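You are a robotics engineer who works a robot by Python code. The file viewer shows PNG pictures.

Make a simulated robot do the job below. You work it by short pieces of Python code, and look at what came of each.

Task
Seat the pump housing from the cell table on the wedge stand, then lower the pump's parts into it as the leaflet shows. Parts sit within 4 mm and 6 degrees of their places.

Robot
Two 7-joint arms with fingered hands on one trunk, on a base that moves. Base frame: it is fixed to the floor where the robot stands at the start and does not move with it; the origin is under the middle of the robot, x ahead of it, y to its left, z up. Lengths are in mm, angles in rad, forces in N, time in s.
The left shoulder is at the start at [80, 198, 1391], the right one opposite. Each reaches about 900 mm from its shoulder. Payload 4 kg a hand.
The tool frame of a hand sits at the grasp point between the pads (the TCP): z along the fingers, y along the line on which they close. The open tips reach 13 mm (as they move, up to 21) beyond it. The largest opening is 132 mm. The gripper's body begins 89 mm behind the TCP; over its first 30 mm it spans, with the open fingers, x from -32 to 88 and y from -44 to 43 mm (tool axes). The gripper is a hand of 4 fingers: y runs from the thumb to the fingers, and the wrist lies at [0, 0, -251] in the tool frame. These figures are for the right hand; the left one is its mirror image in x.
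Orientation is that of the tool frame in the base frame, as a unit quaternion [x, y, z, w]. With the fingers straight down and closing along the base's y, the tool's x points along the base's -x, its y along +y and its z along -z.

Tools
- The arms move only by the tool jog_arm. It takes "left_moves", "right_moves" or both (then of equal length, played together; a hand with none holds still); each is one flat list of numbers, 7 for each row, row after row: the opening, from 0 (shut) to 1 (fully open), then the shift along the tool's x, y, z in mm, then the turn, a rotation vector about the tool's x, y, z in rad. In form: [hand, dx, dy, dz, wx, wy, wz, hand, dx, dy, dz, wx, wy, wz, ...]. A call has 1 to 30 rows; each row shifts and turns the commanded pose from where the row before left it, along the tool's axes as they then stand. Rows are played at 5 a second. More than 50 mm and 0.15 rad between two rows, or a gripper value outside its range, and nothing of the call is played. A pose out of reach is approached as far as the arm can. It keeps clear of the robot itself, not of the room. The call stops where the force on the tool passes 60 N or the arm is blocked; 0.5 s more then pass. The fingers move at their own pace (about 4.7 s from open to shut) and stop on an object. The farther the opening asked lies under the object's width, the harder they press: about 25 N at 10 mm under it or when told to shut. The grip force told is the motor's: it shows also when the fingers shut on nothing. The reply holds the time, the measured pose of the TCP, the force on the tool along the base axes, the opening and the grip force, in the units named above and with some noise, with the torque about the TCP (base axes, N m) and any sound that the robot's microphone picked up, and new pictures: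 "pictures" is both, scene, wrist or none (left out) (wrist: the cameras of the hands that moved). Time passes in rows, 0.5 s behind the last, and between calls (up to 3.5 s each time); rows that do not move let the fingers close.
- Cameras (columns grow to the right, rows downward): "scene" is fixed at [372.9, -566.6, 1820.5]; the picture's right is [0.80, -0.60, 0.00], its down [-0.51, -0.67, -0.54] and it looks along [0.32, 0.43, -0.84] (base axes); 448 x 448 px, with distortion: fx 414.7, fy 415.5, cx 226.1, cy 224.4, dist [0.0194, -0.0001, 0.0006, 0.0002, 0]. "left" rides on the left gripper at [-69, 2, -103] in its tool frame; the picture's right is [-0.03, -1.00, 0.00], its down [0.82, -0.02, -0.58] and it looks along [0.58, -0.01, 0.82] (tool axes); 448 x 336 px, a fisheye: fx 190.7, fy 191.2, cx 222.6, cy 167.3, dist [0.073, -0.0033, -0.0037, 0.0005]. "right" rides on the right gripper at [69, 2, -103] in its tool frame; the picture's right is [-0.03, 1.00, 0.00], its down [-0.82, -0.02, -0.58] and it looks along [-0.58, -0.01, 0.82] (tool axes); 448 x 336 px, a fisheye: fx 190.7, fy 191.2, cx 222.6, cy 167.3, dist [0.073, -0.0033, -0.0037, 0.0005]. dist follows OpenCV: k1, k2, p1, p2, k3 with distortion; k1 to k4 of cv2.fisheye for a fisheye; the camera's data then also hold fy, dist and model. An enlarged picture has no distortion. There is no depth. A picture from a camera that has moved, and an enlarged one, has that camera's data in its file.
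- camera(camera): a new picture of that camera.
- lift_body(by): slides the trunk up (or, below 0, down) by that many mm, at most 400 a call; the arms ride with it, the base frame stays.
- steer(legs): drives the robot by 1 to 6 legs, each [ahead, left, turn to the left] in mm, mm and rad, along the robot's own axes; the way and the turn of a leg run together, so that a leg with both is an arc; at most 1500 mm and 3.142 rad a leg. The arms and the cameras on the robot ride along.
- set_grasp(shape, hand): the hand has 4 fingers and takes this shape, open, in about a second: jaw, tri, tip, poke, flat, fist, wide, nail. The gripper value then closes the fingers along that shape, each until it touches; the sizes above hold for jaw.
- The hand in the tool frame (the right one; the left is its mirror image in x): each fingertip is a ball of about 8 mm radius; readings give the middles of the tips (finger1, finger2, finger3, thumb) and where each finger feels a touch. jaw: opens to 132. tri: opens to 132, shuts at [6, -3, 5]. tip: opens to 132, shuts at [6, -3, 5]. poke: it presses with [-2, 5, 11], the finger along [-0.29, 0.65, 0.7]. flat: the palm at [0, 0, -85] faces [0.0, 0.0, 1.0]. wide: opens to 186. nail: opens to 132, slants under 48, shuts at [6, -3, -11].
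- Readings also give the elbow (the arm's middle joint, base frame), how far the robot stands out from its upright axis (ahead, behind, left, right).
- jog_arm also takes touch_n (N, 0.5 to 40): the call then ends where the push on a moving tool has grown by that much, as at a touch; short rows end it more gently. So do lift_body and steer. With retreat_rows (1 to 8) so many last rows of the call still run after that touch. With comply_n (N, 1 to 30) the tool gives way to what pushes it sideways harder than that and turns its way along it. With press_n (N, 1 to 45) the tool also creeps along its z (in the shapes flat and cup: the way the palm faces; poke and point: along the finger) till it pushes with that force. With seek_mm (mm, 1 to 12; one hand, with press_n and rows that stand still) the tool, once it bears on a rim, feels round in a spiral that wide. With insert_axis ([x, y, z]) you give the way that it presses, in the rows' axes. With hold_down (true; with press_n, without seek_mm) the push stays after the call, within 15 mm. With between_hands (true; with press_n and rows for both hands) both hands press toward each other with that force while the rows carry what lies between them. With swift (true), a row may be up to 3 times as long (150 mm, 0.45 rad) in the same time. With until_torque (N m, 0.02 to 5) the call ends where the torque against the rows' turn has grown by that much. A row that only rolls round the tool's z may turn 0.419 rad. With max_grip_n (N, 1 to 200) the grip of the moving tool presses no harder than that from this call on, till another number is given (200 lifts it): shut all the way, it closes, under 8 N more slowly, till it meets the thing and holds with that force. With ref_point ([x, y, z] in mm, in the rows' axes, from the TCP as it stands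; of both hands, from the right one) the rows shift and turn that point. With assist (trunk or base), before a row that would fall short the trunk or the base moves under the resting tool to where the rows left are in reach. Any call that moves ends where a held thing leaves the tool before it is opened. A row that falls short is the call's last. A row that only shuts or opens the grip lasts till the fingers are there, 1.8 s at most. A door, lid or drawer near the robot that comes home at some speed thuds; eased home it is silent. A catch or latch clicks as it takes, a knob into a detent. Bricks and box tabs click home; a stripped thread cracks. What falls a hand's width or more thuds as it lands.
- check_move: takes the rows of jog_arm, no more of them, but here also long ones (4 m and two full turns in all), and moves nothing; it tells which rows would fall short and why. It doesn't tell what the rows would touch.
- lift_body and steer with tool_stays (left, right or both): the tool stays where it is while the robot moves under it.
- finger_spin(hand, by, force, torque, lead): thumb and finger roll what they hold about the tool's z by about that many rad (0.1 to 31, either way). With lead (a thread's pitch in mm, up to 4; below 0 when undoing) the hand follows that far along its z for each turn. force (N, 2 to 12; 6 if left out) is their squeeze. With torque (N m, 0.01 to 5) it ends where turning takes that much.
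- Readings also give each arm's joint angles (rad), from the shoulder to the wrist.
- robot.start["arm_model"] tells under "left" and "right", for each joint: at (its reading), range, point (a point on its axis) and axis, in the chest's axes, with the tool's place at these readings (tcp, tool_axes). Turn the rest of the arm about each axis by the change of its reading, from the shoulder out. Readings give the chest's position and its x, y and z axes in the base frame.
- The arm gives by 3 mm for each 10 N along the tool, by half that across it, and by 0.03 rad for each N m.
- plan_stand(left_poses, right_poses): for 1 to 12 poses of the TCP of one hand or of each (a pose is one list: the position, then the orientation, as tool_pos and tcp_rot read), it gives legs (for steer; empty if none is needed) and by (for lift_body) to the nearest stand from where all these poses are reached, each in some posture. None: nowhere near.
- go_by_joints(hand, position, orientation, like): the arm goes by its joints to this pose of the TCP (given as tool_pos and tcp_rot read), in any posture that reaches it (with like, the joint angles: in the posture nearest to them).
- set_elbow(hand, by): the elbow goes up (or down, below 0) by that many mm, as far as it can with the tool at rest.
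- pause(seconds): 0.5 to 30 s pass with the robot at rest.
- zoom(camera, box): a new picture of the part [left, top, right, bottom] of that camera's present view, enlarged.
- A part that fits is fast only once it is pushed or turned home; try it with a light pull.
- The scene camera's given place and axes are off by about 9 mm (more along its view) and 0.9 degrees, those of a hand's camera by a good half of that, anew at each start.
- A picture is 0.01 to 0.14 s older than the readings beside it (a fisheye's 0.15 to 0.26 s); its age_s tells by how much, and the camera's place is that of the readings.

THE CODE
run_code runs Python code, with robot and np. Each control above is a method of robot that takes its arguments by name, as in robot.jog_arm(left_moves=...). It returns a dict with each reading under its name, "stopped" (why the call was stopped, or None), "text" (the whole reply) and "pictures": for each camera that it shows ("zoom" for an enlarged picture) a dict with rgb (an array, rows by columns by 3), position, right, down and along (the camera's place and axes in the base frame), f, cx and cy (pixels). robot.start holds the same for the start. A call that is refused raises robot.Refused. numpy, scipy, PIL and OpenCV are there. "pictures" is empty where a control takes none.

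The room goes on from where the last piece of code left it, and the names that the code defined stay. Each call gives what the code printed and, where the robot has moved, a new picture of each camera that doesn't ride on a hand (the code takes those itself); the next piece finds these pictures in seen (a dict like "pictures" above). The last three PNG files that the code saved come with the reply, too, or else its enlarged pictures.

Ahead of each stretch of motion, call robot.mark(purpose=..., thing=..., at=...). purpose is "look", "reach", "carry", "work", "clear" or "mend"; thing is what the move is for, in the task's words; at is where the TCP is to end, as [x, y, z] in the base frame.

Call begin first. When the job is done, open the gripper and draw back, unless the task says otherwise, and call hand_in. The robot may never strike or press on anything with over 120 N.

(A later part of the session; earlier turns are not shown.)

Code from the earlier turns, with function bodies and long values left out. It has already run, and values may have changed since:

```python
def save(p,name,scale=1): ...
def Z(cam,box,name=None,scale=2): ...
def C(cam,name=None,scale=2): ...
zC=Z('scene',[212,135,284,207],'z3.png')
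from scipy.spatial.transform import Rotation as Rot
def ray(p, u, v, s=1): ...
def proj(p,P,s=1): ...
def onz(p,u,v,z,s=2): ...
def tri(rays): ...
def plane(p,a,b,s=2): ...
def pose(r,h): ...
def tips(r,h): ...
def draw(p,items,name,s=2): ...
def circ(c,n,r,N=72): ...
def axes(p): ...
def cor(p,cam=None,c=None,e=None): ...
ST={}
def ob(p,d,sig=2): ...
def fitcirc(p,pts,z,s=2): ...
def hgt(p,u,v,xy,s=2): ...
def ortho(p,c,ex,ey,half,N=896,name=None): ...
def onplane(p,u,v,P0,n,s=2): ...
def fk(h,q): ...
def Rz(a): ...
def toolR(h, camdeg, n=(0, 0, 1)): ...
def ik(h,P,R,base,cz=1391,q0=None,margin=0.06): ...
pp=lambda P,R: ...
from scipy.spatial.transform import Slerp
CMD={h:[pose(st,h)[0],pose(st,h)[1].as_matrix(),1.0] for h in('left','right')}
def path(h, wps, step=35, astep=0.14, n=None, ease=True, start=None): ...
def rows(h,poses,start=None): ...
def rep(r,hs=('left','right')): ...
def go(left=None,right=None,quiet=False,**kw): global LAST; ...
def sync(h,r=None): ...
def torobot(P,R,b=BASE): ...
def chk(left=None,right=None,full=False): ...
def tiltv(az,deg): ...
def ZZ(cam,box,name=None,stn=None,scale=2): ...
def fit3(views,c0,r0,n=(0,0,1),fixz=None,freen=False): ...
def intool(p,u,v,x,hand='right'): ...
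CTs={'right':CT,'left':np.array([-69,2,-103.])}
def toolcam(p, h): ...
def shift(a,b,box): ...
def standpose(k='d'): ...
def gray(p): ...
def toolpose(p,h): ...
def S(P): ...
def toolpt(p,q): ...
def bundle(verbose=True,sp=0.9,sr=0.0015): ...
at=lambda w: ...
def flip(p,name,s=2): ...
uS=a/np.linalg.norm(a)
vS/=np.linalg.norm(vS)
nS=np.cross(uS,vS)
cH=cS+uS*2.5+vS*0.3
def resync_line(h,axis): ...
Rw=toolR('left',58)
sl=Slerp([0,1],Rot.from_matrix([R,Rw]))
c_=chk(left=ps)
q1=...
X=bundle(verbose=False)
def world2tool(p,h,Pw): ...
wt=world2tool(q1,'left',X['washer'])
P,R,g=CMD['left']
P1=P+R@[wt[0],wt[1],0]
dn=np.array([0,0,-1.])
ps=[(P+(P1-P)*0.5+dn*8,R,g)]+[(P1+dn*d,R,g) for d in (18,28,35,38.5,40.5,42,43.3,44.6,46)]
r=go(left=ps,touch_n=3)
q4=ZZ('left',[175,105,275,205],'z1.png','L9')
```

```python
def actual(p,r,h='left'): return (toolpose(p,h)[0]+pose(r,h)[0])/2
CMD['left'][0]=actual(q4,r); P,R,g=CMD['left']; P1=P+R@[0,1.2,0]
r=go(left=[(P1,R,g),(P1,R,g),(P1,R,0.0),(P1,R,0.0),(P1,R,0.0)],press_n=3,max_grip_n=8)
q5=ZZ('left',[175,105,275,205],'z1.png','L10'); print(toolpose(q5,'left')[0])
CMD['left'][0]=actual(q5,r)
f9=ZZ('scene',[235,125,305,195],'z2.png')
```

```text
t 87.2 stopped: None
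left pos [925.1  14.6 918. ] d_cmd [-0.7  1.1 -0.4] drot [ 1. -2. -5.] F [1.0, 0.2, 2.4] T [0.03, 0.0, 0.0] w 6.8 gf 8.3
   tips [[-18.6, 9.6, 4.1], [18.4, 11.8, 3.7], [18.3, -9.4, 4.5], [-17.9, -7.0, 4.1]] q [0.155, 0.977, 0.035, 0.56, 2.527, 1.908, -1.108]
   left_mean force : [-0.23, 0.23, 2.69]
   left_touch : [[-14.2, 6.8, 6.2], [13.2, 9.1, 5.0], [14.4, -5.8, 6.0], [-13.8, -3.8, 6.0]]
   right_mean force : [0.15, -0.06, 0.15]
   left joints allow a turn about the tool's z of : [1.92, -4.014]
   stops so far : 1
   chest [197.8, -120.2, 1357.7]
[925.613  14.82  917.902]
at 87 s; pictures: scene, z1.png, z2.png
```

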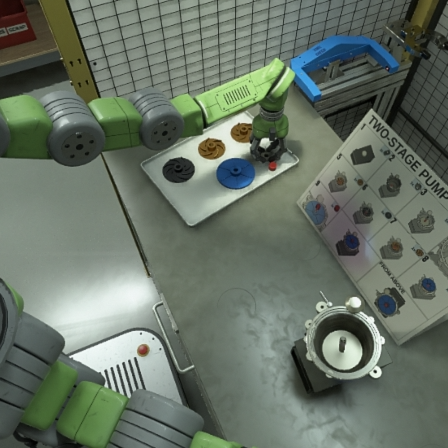

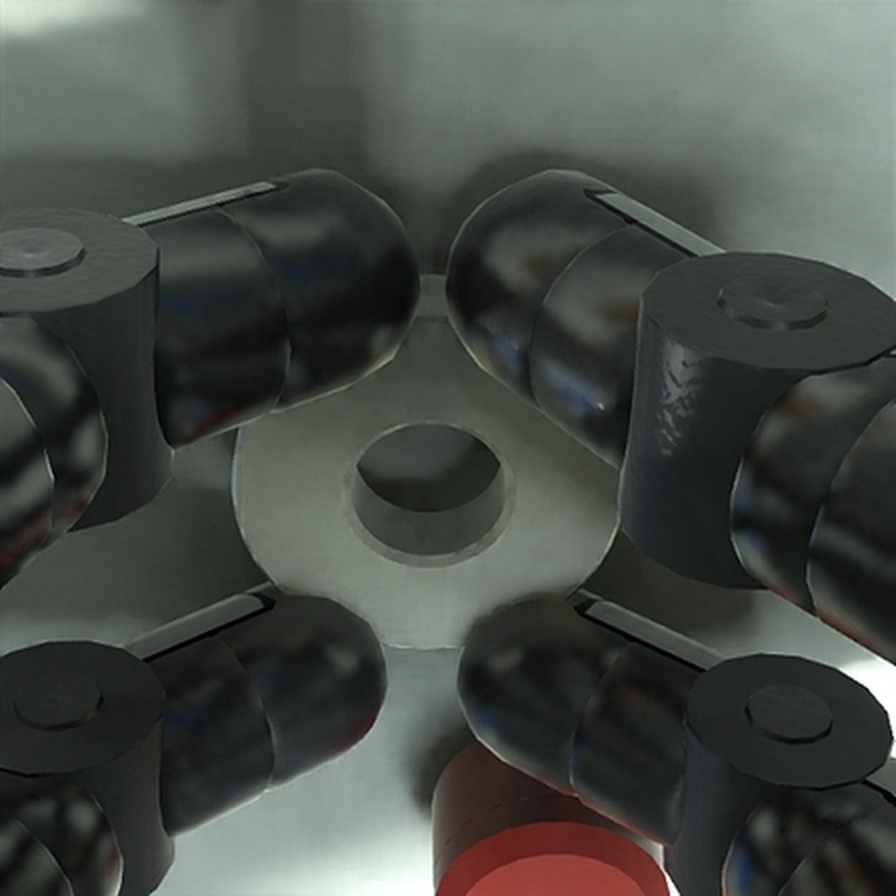

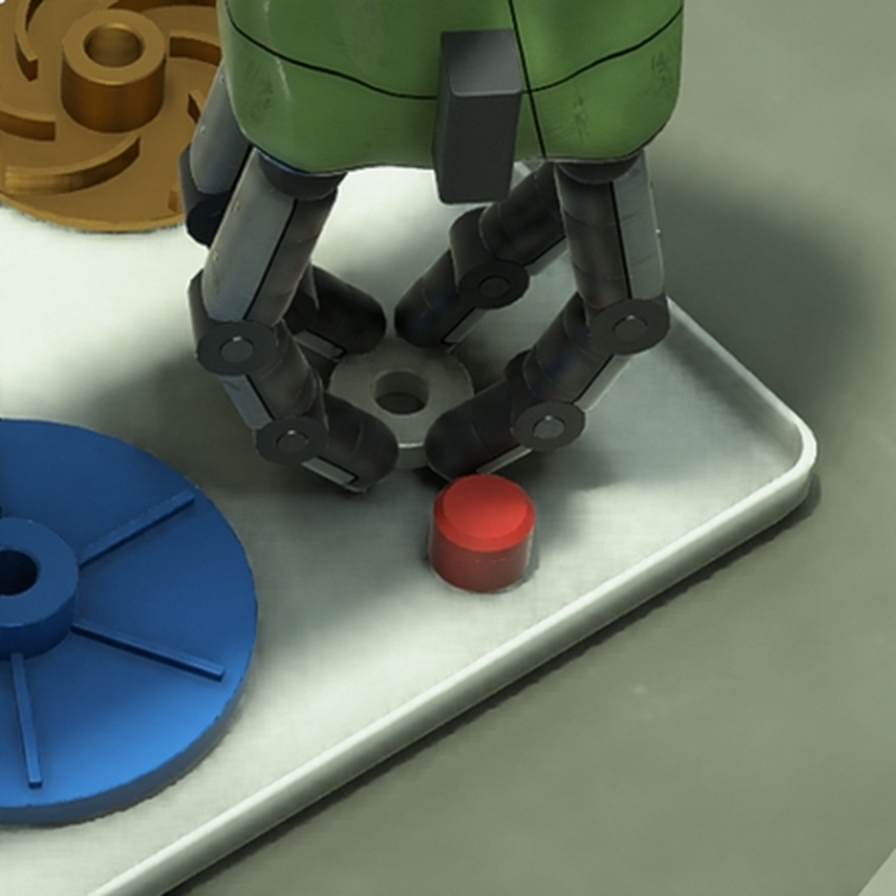

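```python
robot.mark(purpose='carry',thing='white washer',at=list(map(float,cH+nS*65)))
P,R,g=CMD['left']
r=go(left=[(P+[0,0,3],R,g),(P+[0,0,8],R,g)])
q6=ZZ('left',[175,105,275,205],'z1.png','L11'); print(toolpose(q6,'left')[0])
f9=ZZ('scene',[235,125,305,195],'z2.png')
uv=proj(cor(dict(C('right'),cam='right')),X['washer']+[0,0,12])[0]; print(uv)
n6=ZZ('right',[int(uv[0])-14,int(uv[1])-14,int(uv[0])+14,int(uv[1])+14],None); flip(n6,'z3.png')
```

```text
t 88.8 stopped: None
left pos [922.8  13.8 922.8] d_cmd [-2.6 -0.9 -3.2] drot [-2. -1. -5.] F [0.0, -0.5, 0.2] T [0.02, -0.01, 0.01] w 5.8 gf 5.1
   tips [[-18.1, 8.7, 3.8], [17.7, 9.0, 2.7], [18.3, -9.4, 4.5], [-19.0, -4.8, 3.1]] q [0.155, 0.944, 0.073, 0.592, 2.501, 1.96, -1.134]
   left_touch : [[-15.0, 6.0, 10.3], [14.0, 7.7, 11.7], [14.2, -6.9, 12.2], [-15.1, -4.4, 11.6]]
   left joints allow a turn about the tool's z of : [1.92, -4.014]
   stops so far : 1
   chest [198.2, -120.2, 1357.7]
[924.004  13.107 924.638]
[236.288 232.137]
at 89 s; pictures: scene, z1.png, z2.png, z3.png
```

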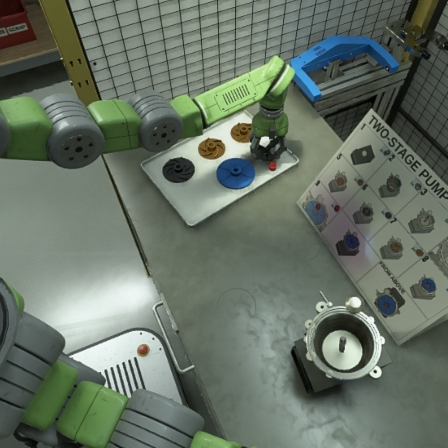

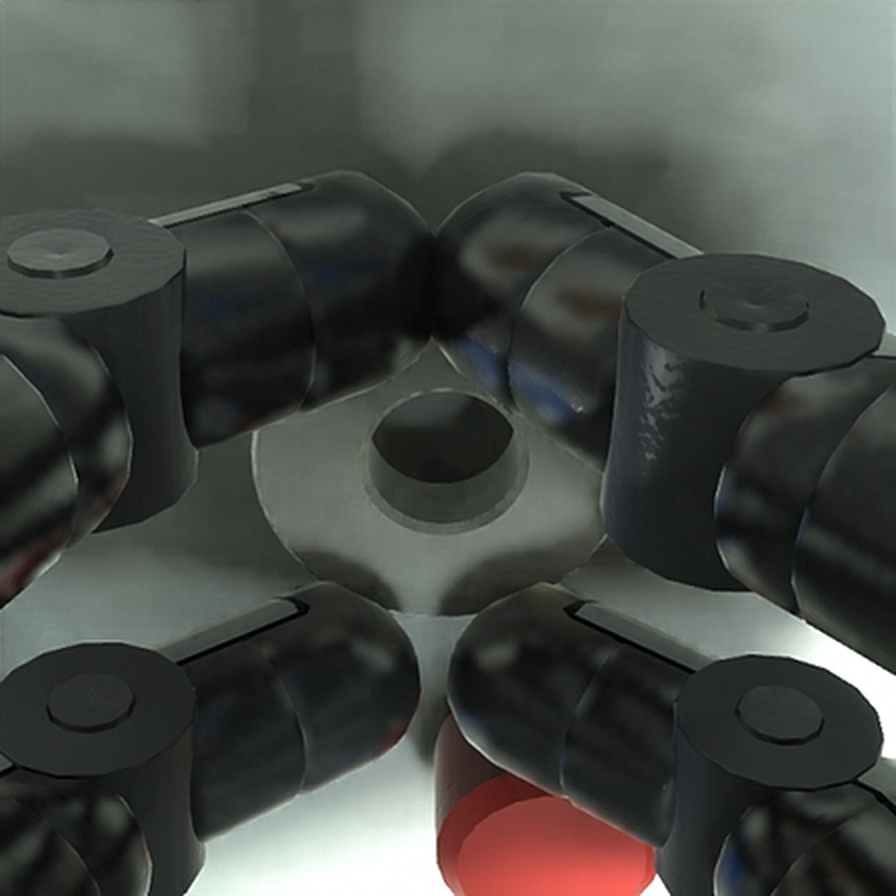

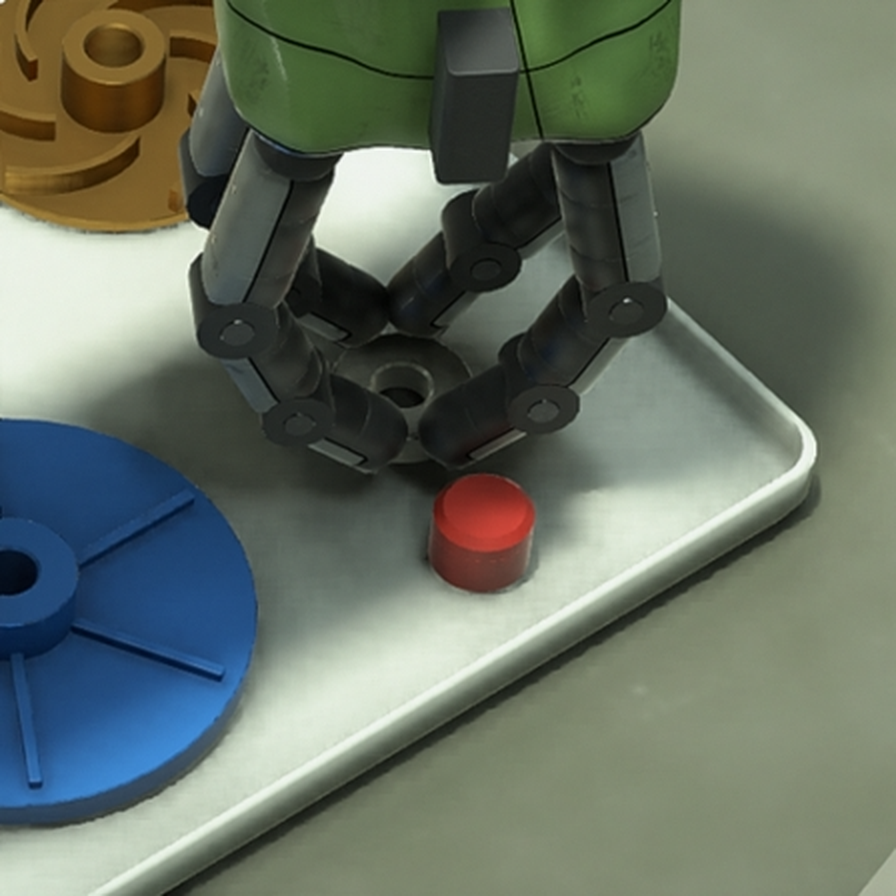

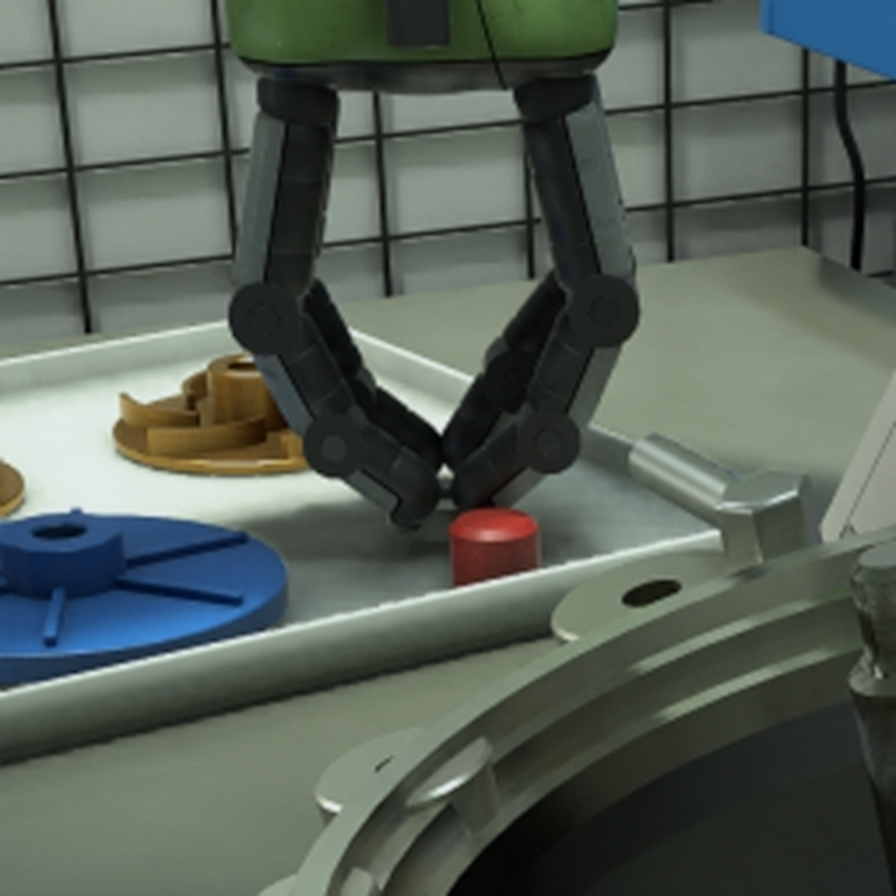

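```python
CMD['left'][0]=actual(q6,r); P,R,g=CMD['left']
Wn=fitcirc(f9,[(329,395),(472,395),(400,337)],911.2); print(Wn, onz(cor(f9),401,387,911.2))
Rw=toolR('left',92); Pw=np.array([924,14,942.])-Rw@[18,0,0]
robot.mark(purpose='mend',thing='white washer',at=[float(Pw[0]),float(Pw[1]),905.])
ps=[(P,R,0.2)]+path('left',[(P+[0,1,13],R,0.3),(Pw,Rw,0.4)],step=10,start=(P,R,0.2))
r=go(left=ps,max_grip_n=200)
r=robot.set_grasp(shape='nail',hand='left'); rep(r,['left'])
r=go(left=[(Pw,Rw,0.33),(Pw-[0,0,2],Rw,0.33),(Pw-[0,0,4],Rw,0.33),(Pw-[0,0,6],Rw,0.33),(Pw-[0,0,8],Rw,0.33),(Pw-[0,0,10],Rw,0.33),(Pw-[0,0,12],Rw,0.33),(Pw-[0,0,12],Rw,0.33)])
q7=ZZ('left',[145,95,305,255],'z1.png','L12'); print(toolpose(q7,'left')[0])
f9=ZZ('scene',[235,120,305,190],'z2.png')
n6=ZZ('right',[int(uv[0])-16,int(uv[1])-14,int(uv[0])+16,int(uv[1])+18],None); flip(n6,'z3.png')
```

```text
(array([922.991,  13.507, 911.2  ]), np.float64(31.7)) [923.834  14.29  911.2  ]
t 91.5 stopped: None
left pos [924.8  33.2 942.8] d_cmd [1.4 1.2 0.8] drot [ 4.  1. -9.] F [-0.3, 0.0, -0.3] T [0.01, 0.05, 0.01] w 51.5 gf 0.0
   tips [[-17.2, 33.4, 4.4], [18.2, 34.3, 4.5], [17.2, -34.1, 4.8], [-19.0, -34.3, 5.4]] q [0.185, 0.937, 0.084, 0.649, 2.449, 2.054, -0.625]
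   left joints allow a turn about the tool's z of : [2.443, -3.491]
   stops so far : 1
   chest [198.3, -120.1, 1357.7]
t 92.4 stopped: None
left pos [923.7  32.7 942.1] d_cmd [0.3 0.7 0.1] drot [ 6.  0. -7.] F [1.0, 1.1, -0.6] T [0.01, -0.02, 0.05] w 127.3 gf 0.1
   tips [[-17.2, 73.3, 4.3], [18.4, 74.0, 5.5], [18.5, -74.1, 4.9], [-18.2, -73.9, 6.0]] q [0.185, 0.935, 0.084, 0.649, 2.449, 2.053, -0.623]
   stops so far : 1
   chest [198.3, -120.2, 1357.7]
t 95.7 stopped: None
left pos [923.5  33.4 930.5] d_cmd [0.1 1.4 0.5] drot [ 6.  0. -7.] F [-0.8, 0.7, -0.2] T [-0.03, 0.01, 0.03] w 42.8 gf 0.0
   tips [[-18.7, 30.6, -10.9], [17.3, 30.1, -10.8], [18.0, -30.2, -10.4], [-19.0, -29.8, -11.7]] q [0.185, 0.953, 0.052, 0.63, 2.477, 2.0, -0.595]
   left joints allow a turn about the tool's z of : [2.443, -3.491]
   stops so far : 1
   chest [198.3, -120.1, 1357.7]
[924.278  33.312 930.046]
at 96 s; pictures: scene, z1.png, z2.png, z3.png
```

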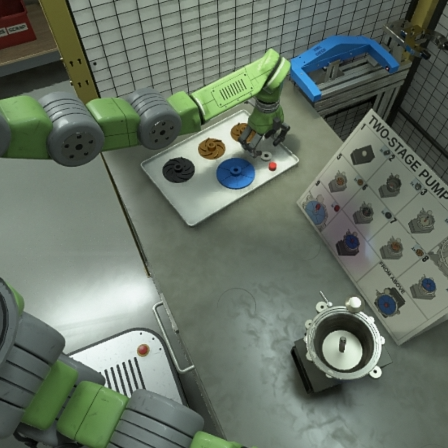

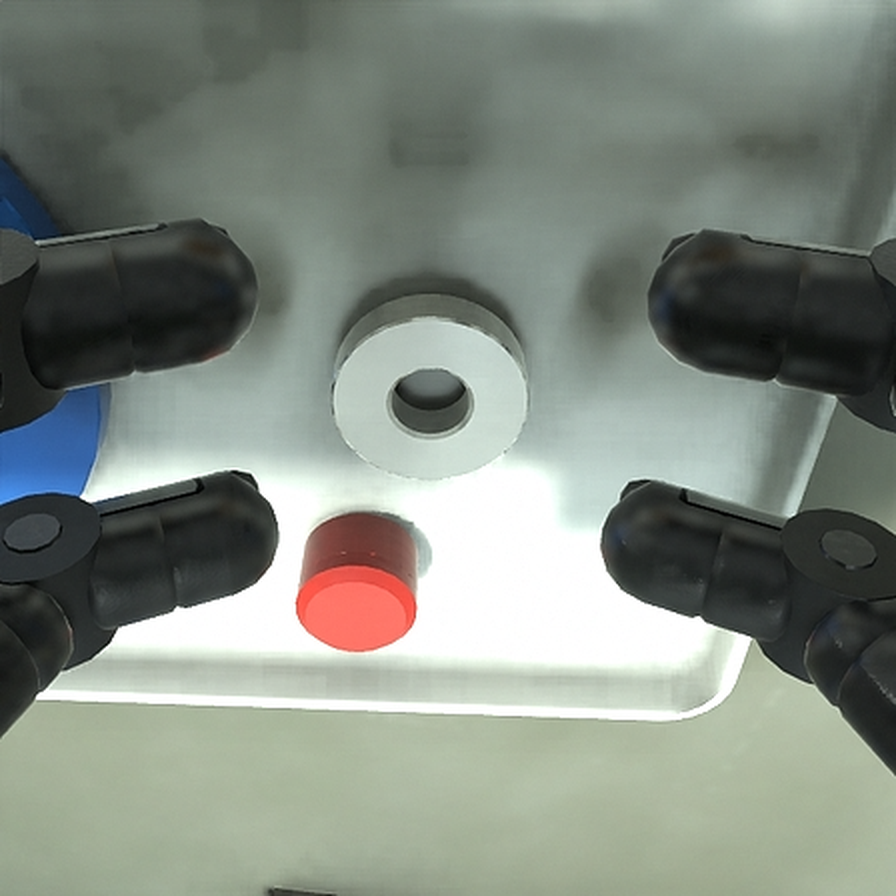

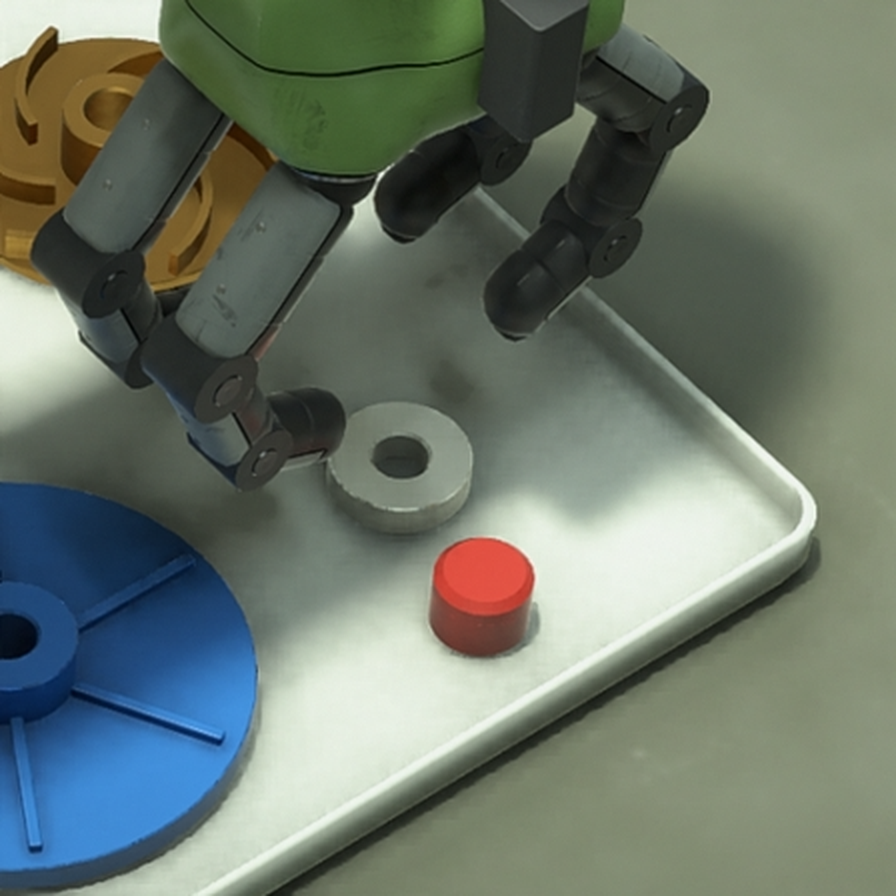

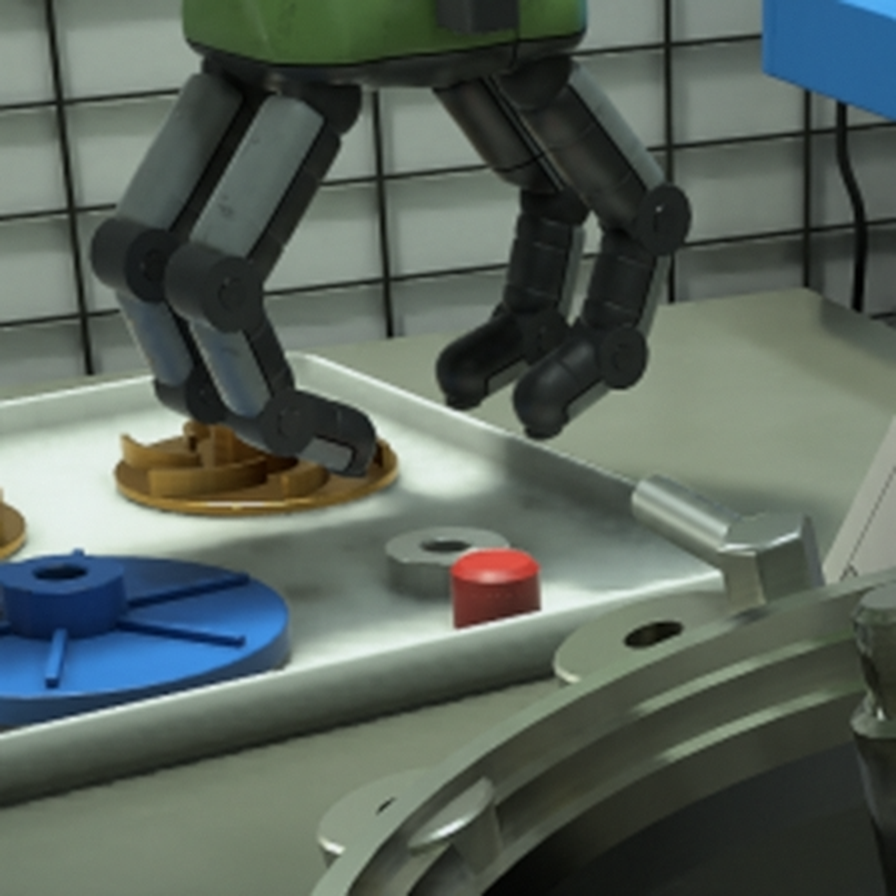

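```python
kt=toolcam(q7,'left'); zt=930.3-911.2
wt=fitcirc(kt,[(332,398),(529,398),(430,315),(430,479)],zt); print(wt,onz(kt,431,402,zt))
print('joint',intool(q7,32,533,8.5,'left'),intool(q7,851,547,8.5,'left'))
P,R,g=CMD['left']; P1=P+R@[wt[0][0]-17.7,wt[0][1],0]
ps=[(P+(P1-P)*0.5+dn*6,R,0.3)]+[(P1+dn*d,R,0.3) for d in (14,20,23,25,26.5,28,29.3,30.6,32)]
r=go(left=ps,touch_n=3)
q8=ZZ('left',[165,135,285,255],'z1.png','L13'); print(toolpose(q8,'left')[0])
f9=ZZ('scene',[235,120,305,190],'z2.png')
n6=ZZ('right',[int(uv[0])-16,int(uv[1])-14,int(uv[0])+16,int(uv[1])+18],None); flip(n6,'z3.png')
```

```text
(array([17.473,  1.324, 19.1  ]), np.float64(31.5)) [17.474  1.251 19.1  ]
joint [  8.5    48.419 -21.907] [  8.5   -48.665 -21.608]
t 98.6 stopped: stopped in row 10 (left hand): the force on the tool changed by as much as was asked; the commanded pose now lies on the row's line, as far along as the tool got
left pos [923.   33.  901.5] d_cmd [1.  0.8 3.5] drot [ 3.  0. -7.] F [0.0, 0.0, 1.8] T [-0.01, -0.03, 0.02] w 38.9 gf 0.0
   tips [[-18.1, 27.6, -10.9], [18.0, 27.7, -11.3], [17.9, -27.7, -10.3], [-18.6, -27.6, -11.6]] q [0.185, 0.998, -0.028, 0.565, 2.548, 1.861, -0.524]
   left_touch : [None, [22.2, 24.1, -1.8], [21.1, -23.5, -1.5], None]
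   left joints allow a turn about the tool's z of : [2.618, -3.491]
   stops so far : 1
   stopped in row 10 (left hand) : the force on the tool changed by as much as was asked; the commanded pose now lies on the row's line, as far along as the tool got
   chest [198.3, -120.2, 1357.7]
[923.656  32.843 901.457]
at 99 s; pictures: scene, z1.png, z2.png, z3.png
```

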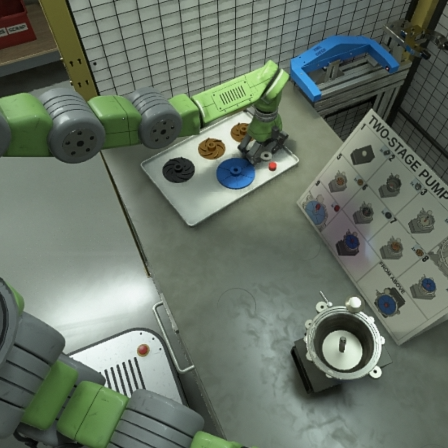

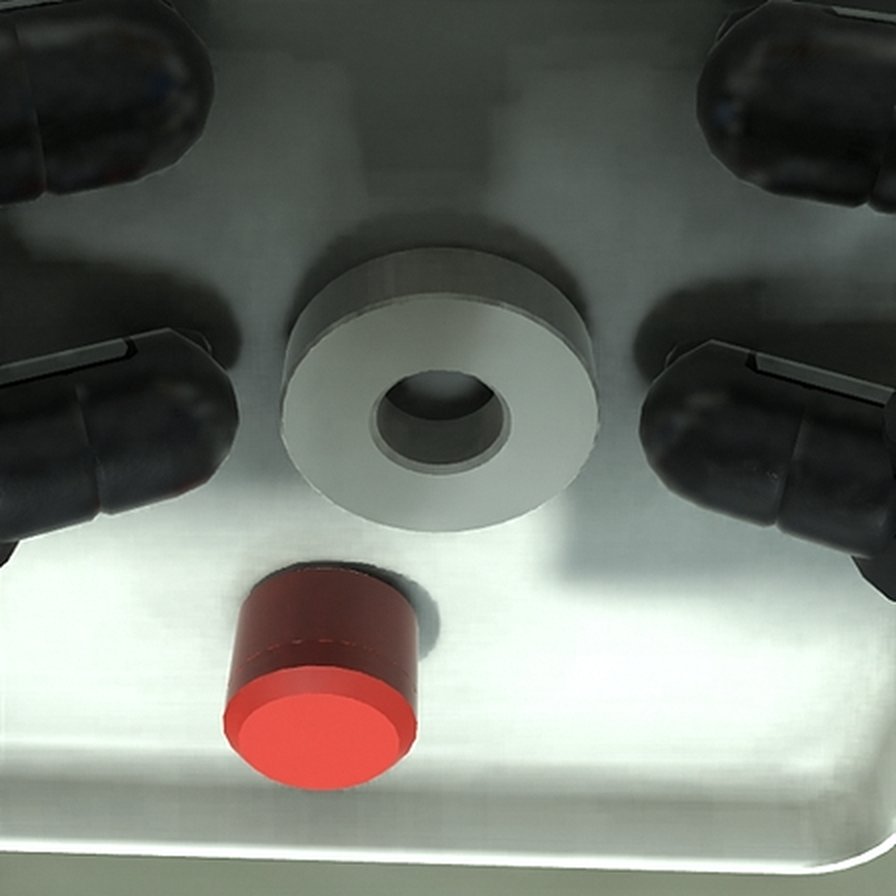

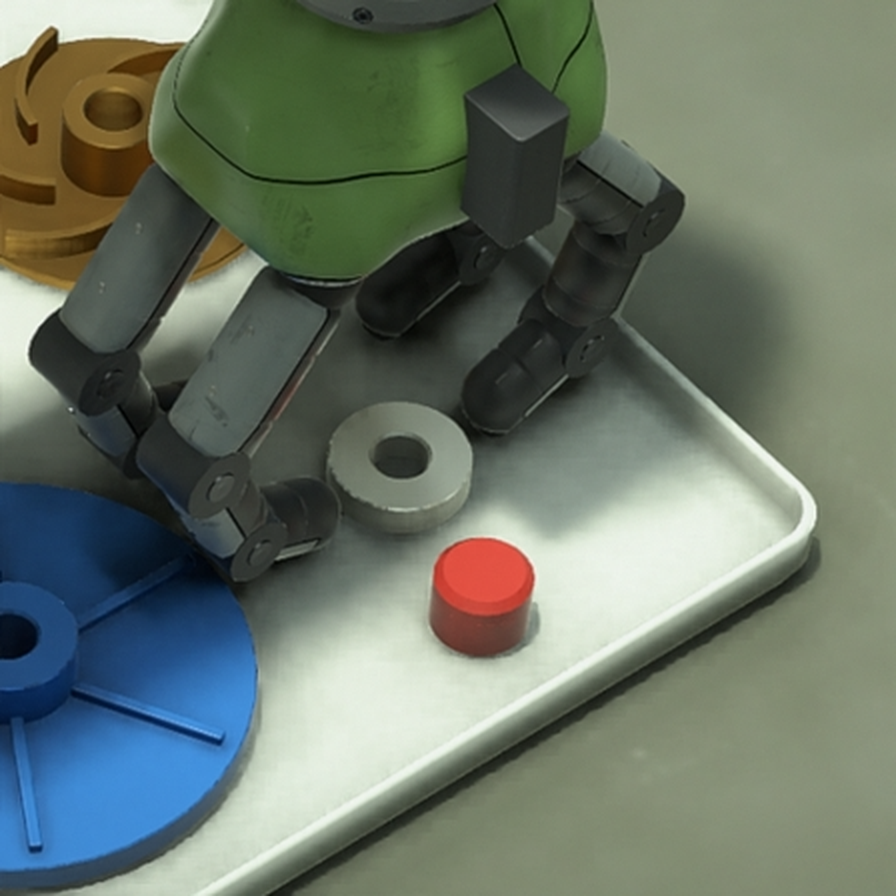

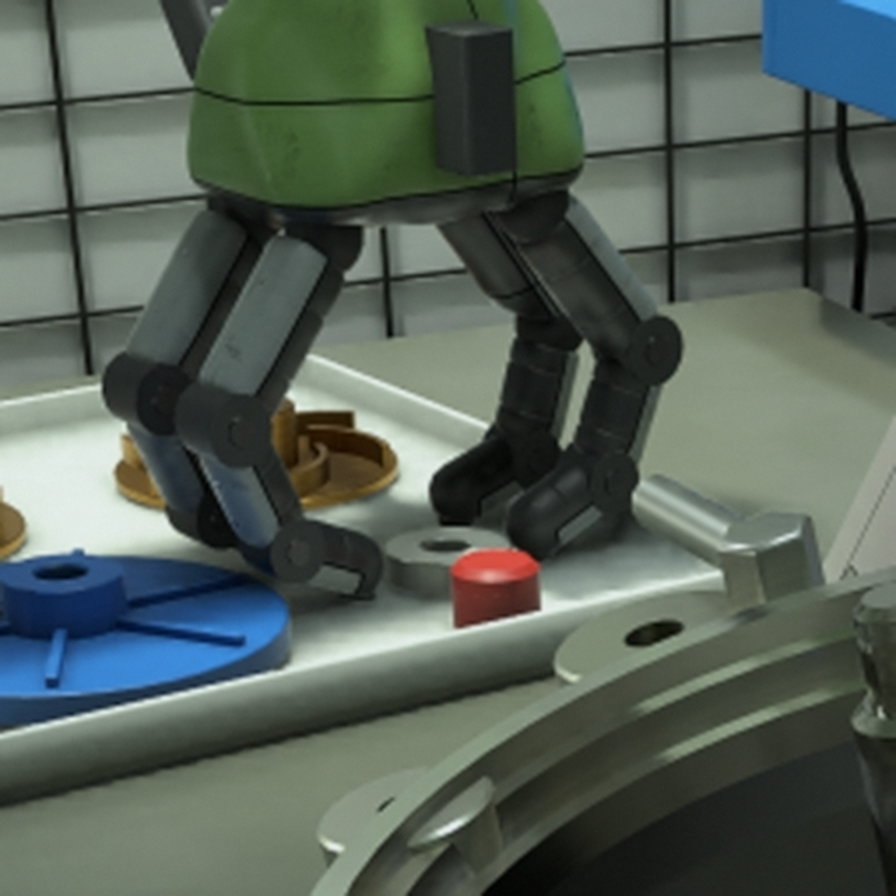

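```python
CMD['left'][0]=actual(q8,r); P,R,g=CMD['left']
r=go(left=[(P,R,g),(P,R,0.0),(P,R,0.0),(P,R,0.0)],press_n=3,max_grip_n=5)
q9=ZZ('left',[165,135,285,255],'z1.png','L14'); CMD['left'][0]=actual(q9,r)
robot.mark(purpose='carry',thing='white washer',at=list(map(float,cH+nS*70)))
P,R,g=CMD['left']
r=go(left=[(P+[0,0,4],R,g),(P+[0,0,11],R,g)])
q10=ZZ('left',[165,135,285,255],'z2.png','L15'); print(toolpose(q10,'left')[0])
n6=ZZ('right',[int(uv[0])-16,int(uv[1])-14,int(uv[0])+16,int(uv[1])+18],None); flip(n6,'z3.png')
```

```text
t 102.2 stopped: None
left pos [921.4  33.8 900.6] d_cmd [-1.9  0.9 -0.9] drot [ 4. -1. -7.] F [-1.2, -0.6, 2.8] T [-0.03, -0.02, 0.06] w 11.2 gf 5.1
   tips [[-18.1, 4.3, -11.1], [17.8, 22.3, -12.3], [18.6, -21.8, -12.2], [-19.9, -7.8, -11.4]] q [0.185, 1.002, -0.033, 0.56, 2.552, 1.852, -0.52]
   left_mean force : [0.1, -0.21, 2.45]
   left_touch : [None, [18.4, 16.8, -11.3], [17.8, -16.4, -11.3], None]
   right_mean force : [-0.15, 0.04, 0.12]
   left joints allow a turn about the tool's z of : [2.618, -3.491]
   stops so far : 1
   chest [197.8, -120.3, 1357.7]
t 102.9 stopped: stopped in row 2 (left hand): the held thing left the tool; the commanded pose is now the measured one
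left pos [922.2  33.  910.7] d_cmd [ 0.1 -0.2 -0.7] drot [ 4. -1. -7.] F [0.1, -0.4, -0.4] T [0.0, -0.01, 0.0] w 11.0 gf 5.5
   tips [[-18.1, 4.3, -11.1], [17.8, 22.3, -12.3], [18.6, -21.8, -12.2], [-19.9, -7.8, -11.4]] q [0.187, 0.969, 0.009, 0.599, 2.52, 1.915, -0.552]
   left_touch : [None, [17.0, 16.0, -12.2], [18.2, -16.1, -12.6], None]
   left joints allow a turn about the tool's z of : [2.443, -3.491]
   stops so far : 1
   stopped in row 2 (left hand) : the held thing left the tool; the commanded pose is now the measured one
   chest [198.2, -120.1, 1357.7]
[922.489  33.103 911.085]
at 103 s; pictures: scene, z1.png, z2.png, z3.png
```

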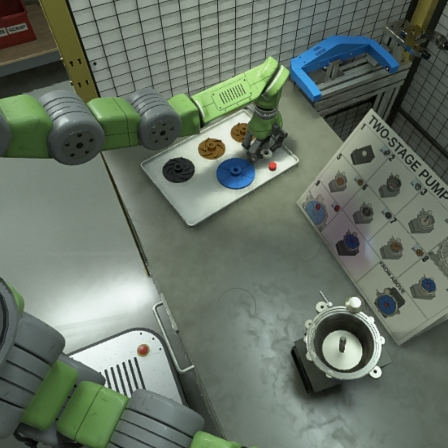

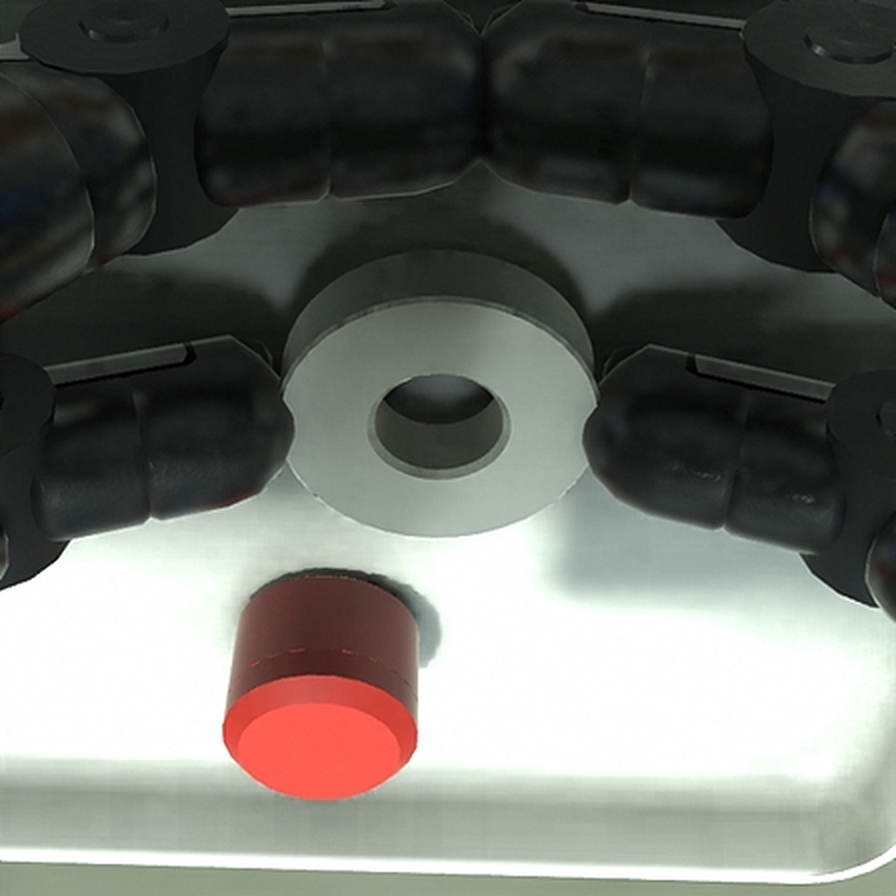

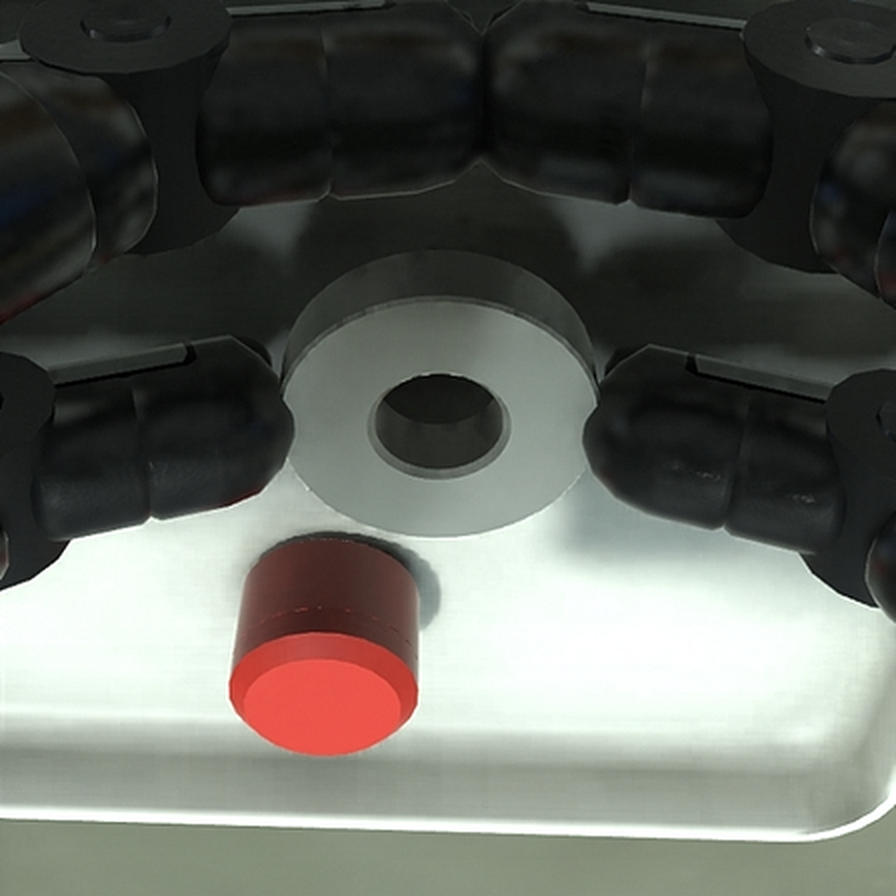

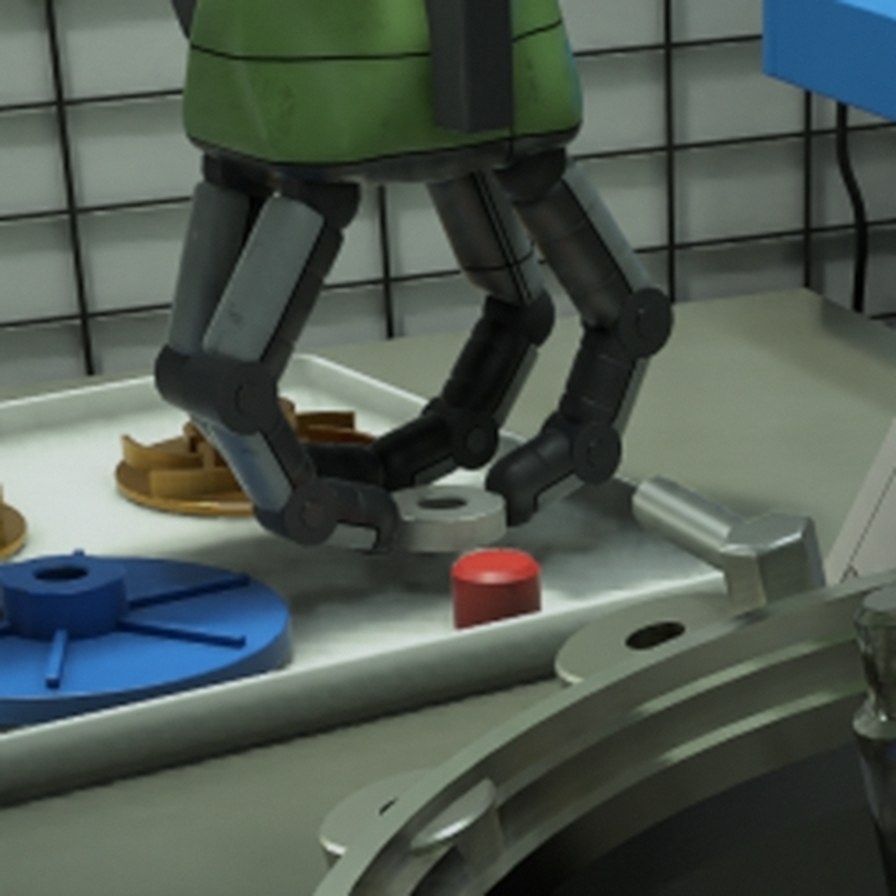

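```python
sync('left'); CMD['left'][0]=actual(q10,r)
kt=toolcam(q10,'left'); wt=fitcirc(kt,[(281,410),(599,410),(440,297),(440,537)],-10.6); print(wt)
TOP=X['top'].copy()
def carry(RI,off,lift,gap=8,step=30,mid=None):
    # off: the part's bottom centre in the tool frame
    P,R,g=CMD['left']; sl=Slerp([0,1],Rot.from_matrix([R,RI])); at=lambda d: TOP+nS*d-RI@off
    back=(P-at(0)); back[2]=0; back/=np.linalg.norm(back)
    w=[(P+[0,0,lift]-back*4,R,g)]+(mid(sl) if mid else [])+[(at(30)+back*105+[0,0,2],sl(0.88).as_matrix(),g),(at(22)+back*12,RI,g),(at(gap),RI,g)]
    return path('left',w,step=step)
RI=toolR('left',27,nS); off=wt[0]+[0,0,7.7]
ps=carry(RI,off,25); c_=chk(left=ps); print(len(ps),c_, chk(left=ps[::3]+[(ps[-1][0]-nS*45,RI,0)]))
if c_.startswith('every'):
    r=go(left=ps)
    q11=ZZ('left',[165,135,285,255],'z1.png','L16'); Pt,Rt=toolpose(q11,'left'); print(S(Pt+Rt@off),S(pose(r,'left')[0]+Rt@off),S(TOP))
    uvT=proj(cor(dict(C('right'),cam='right')),TOP)[0]; print(uvT)
    BT=[int(uvT[0])-30,int(uvT[1])-30,int(uvT[0])+30,int(uvT[1])+30]
    n7=ZZ('right',BT,'z2.png','R16')
```

```text
(array([ 19.197,  -0.08 , -10.6  ]), np.float64(31.7))
23 every row is in reach every row is in reach
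t 111.3 stopped: None
left pos [ 678.6 -494.1 1084. ] d_cmd [-0.5  0.7 -0.3] drot [1. 0. 4.] F [0.2, -0.3, 0.3] T [-0.02, -0.02, 0.01] w 11.0 gf 2.7
   tips [[-18.1, 4.3, -11.1], [17.8, 23.4, -10.7], [17.4, -21.8, -11.0], [-18.9, -7.8, -10.7]] q [-0.824, 1.009, 0.284, 0.639, 2.215, 2.194, -0.862]
   left_touch : [None, [18.4, 15.9, -11.3], [18.2, -16.2, -11.0], None]
   left joints allow a turn about the tool's z of : [2.269, -3.84]
   stops so far : 1
   chest [197.3, -122.3, 1356.8]
[  2.637   1.38  120.508] [  1.442   1.132 118.937] [  2.167   0.678 111.11 ]
[211.496 227.69 ]
at 112 s; pictures: scene, z1.png, z2.png
```

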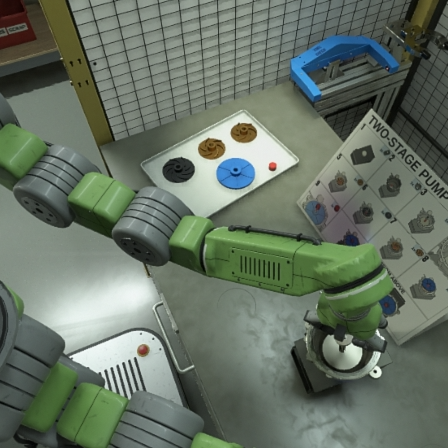

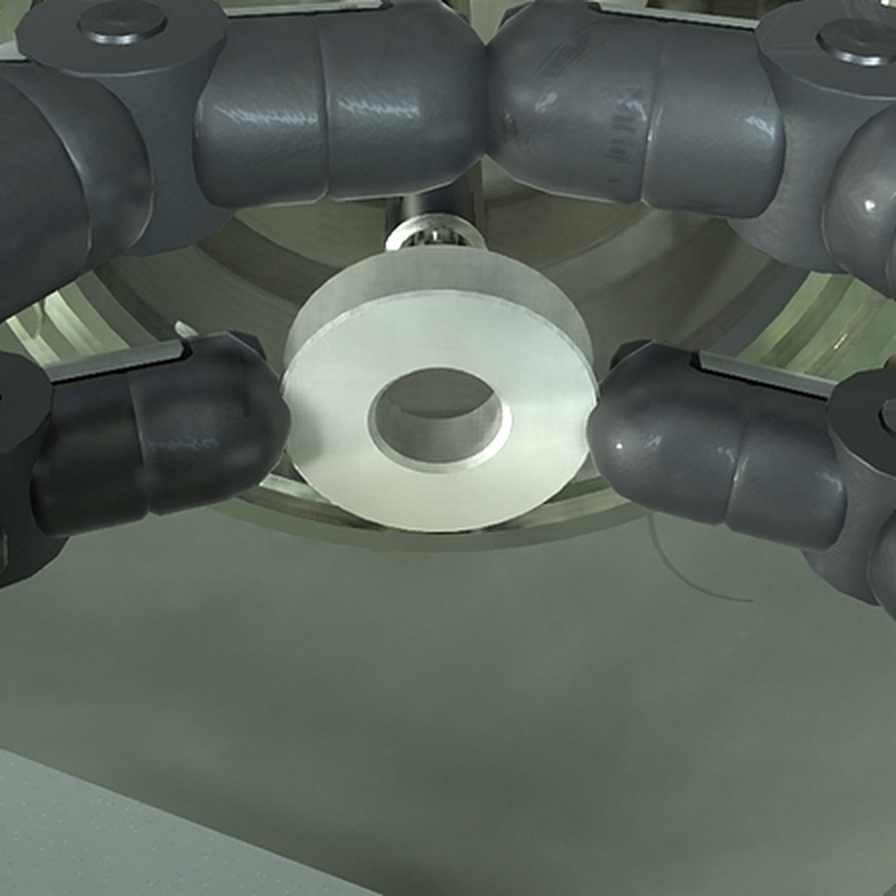

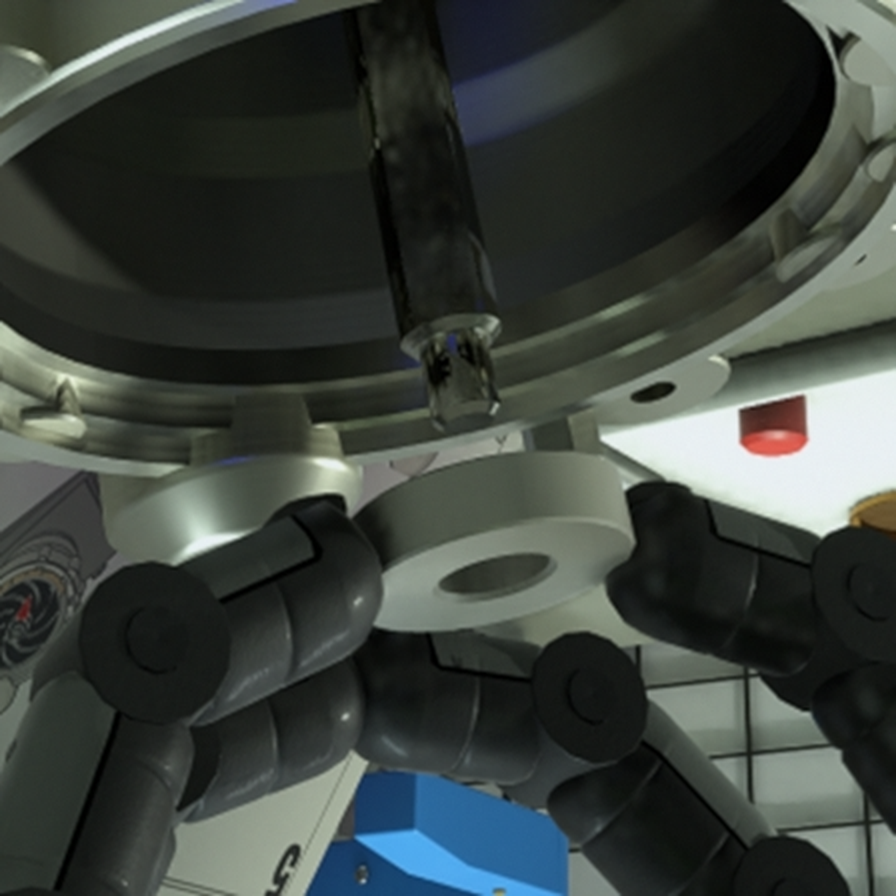

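```python
sh,e1=tri([ray(cor(q11),436.5,255,2),ray(cor(n7),451,335,2)]); wc,e2=tri([ray(cor(q11),441,418,2),ray(cor(n7),497,575,2)])
print(S(sh),e1,S(wc),e2); d=S(sh)-S(wc); print(d)
P,R,g=CMD['left']; P1=P+uS*d[0]+vS*d[1]
if np.hypot(d[0],d[1])<3:
    ps=[(P1-nS*k,R,g) for k in (2,6,10,14,17,20,23,27,32,37,41)]
    r=go(left=ps,touch_n=3.5)
    q12=ZZ('left',[130,70,320,260],'z1.png','L17'); Pt,Rt=toolpose(q12,'left'); print(S(Pt+Rt@off),S(pose(r,'left')[0]+Rt@off))
    n8=ZZ('right',[155,165,265,275],None,'R17'); flip(n8,'z2.png')
```

```text
[ 1.901  1.204 99.05 ] [0.3, 0.3] [  2.336   1.538 127.344] [0.5, 0.5]
[ -0.435  -0.333 -28.295]
t 116.4 stopped: None
left pos [ 687.8 -496.5 1044.1] d_cmd [ 0.5  1.3 -0.2] drot [-2.  2.  6.] F [-0.3, 1.5, 1.1] T [-0.02, -0.04, -0.05] w 11.8 gf 3.9
   tips [[-18.1, 4.3, -11.1], [18.6, 22.3, -11.7], [17.9, -20.7, -11.8], [-18.9, -7.8, -10.7]] q [-0.813, 1.045, 0.166, 0.614, 2.314, 2.03, -0.763]
   left_touch : [None, [16.3, 15.7, -11.2], [19.4, -15.0, -10.8], [-24.5, -36.1, -12.7]]
   left joints allow a turn about the tool's z of : [2.269, -3.665]
   stops so far : 1
   chest [197.2, -122.1, 1356.8]
[ 4.327  0.461 78.271] [ 1.755  1.704 77.921]
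at 117 s; pictures: scene, z1.png, z2.png
```

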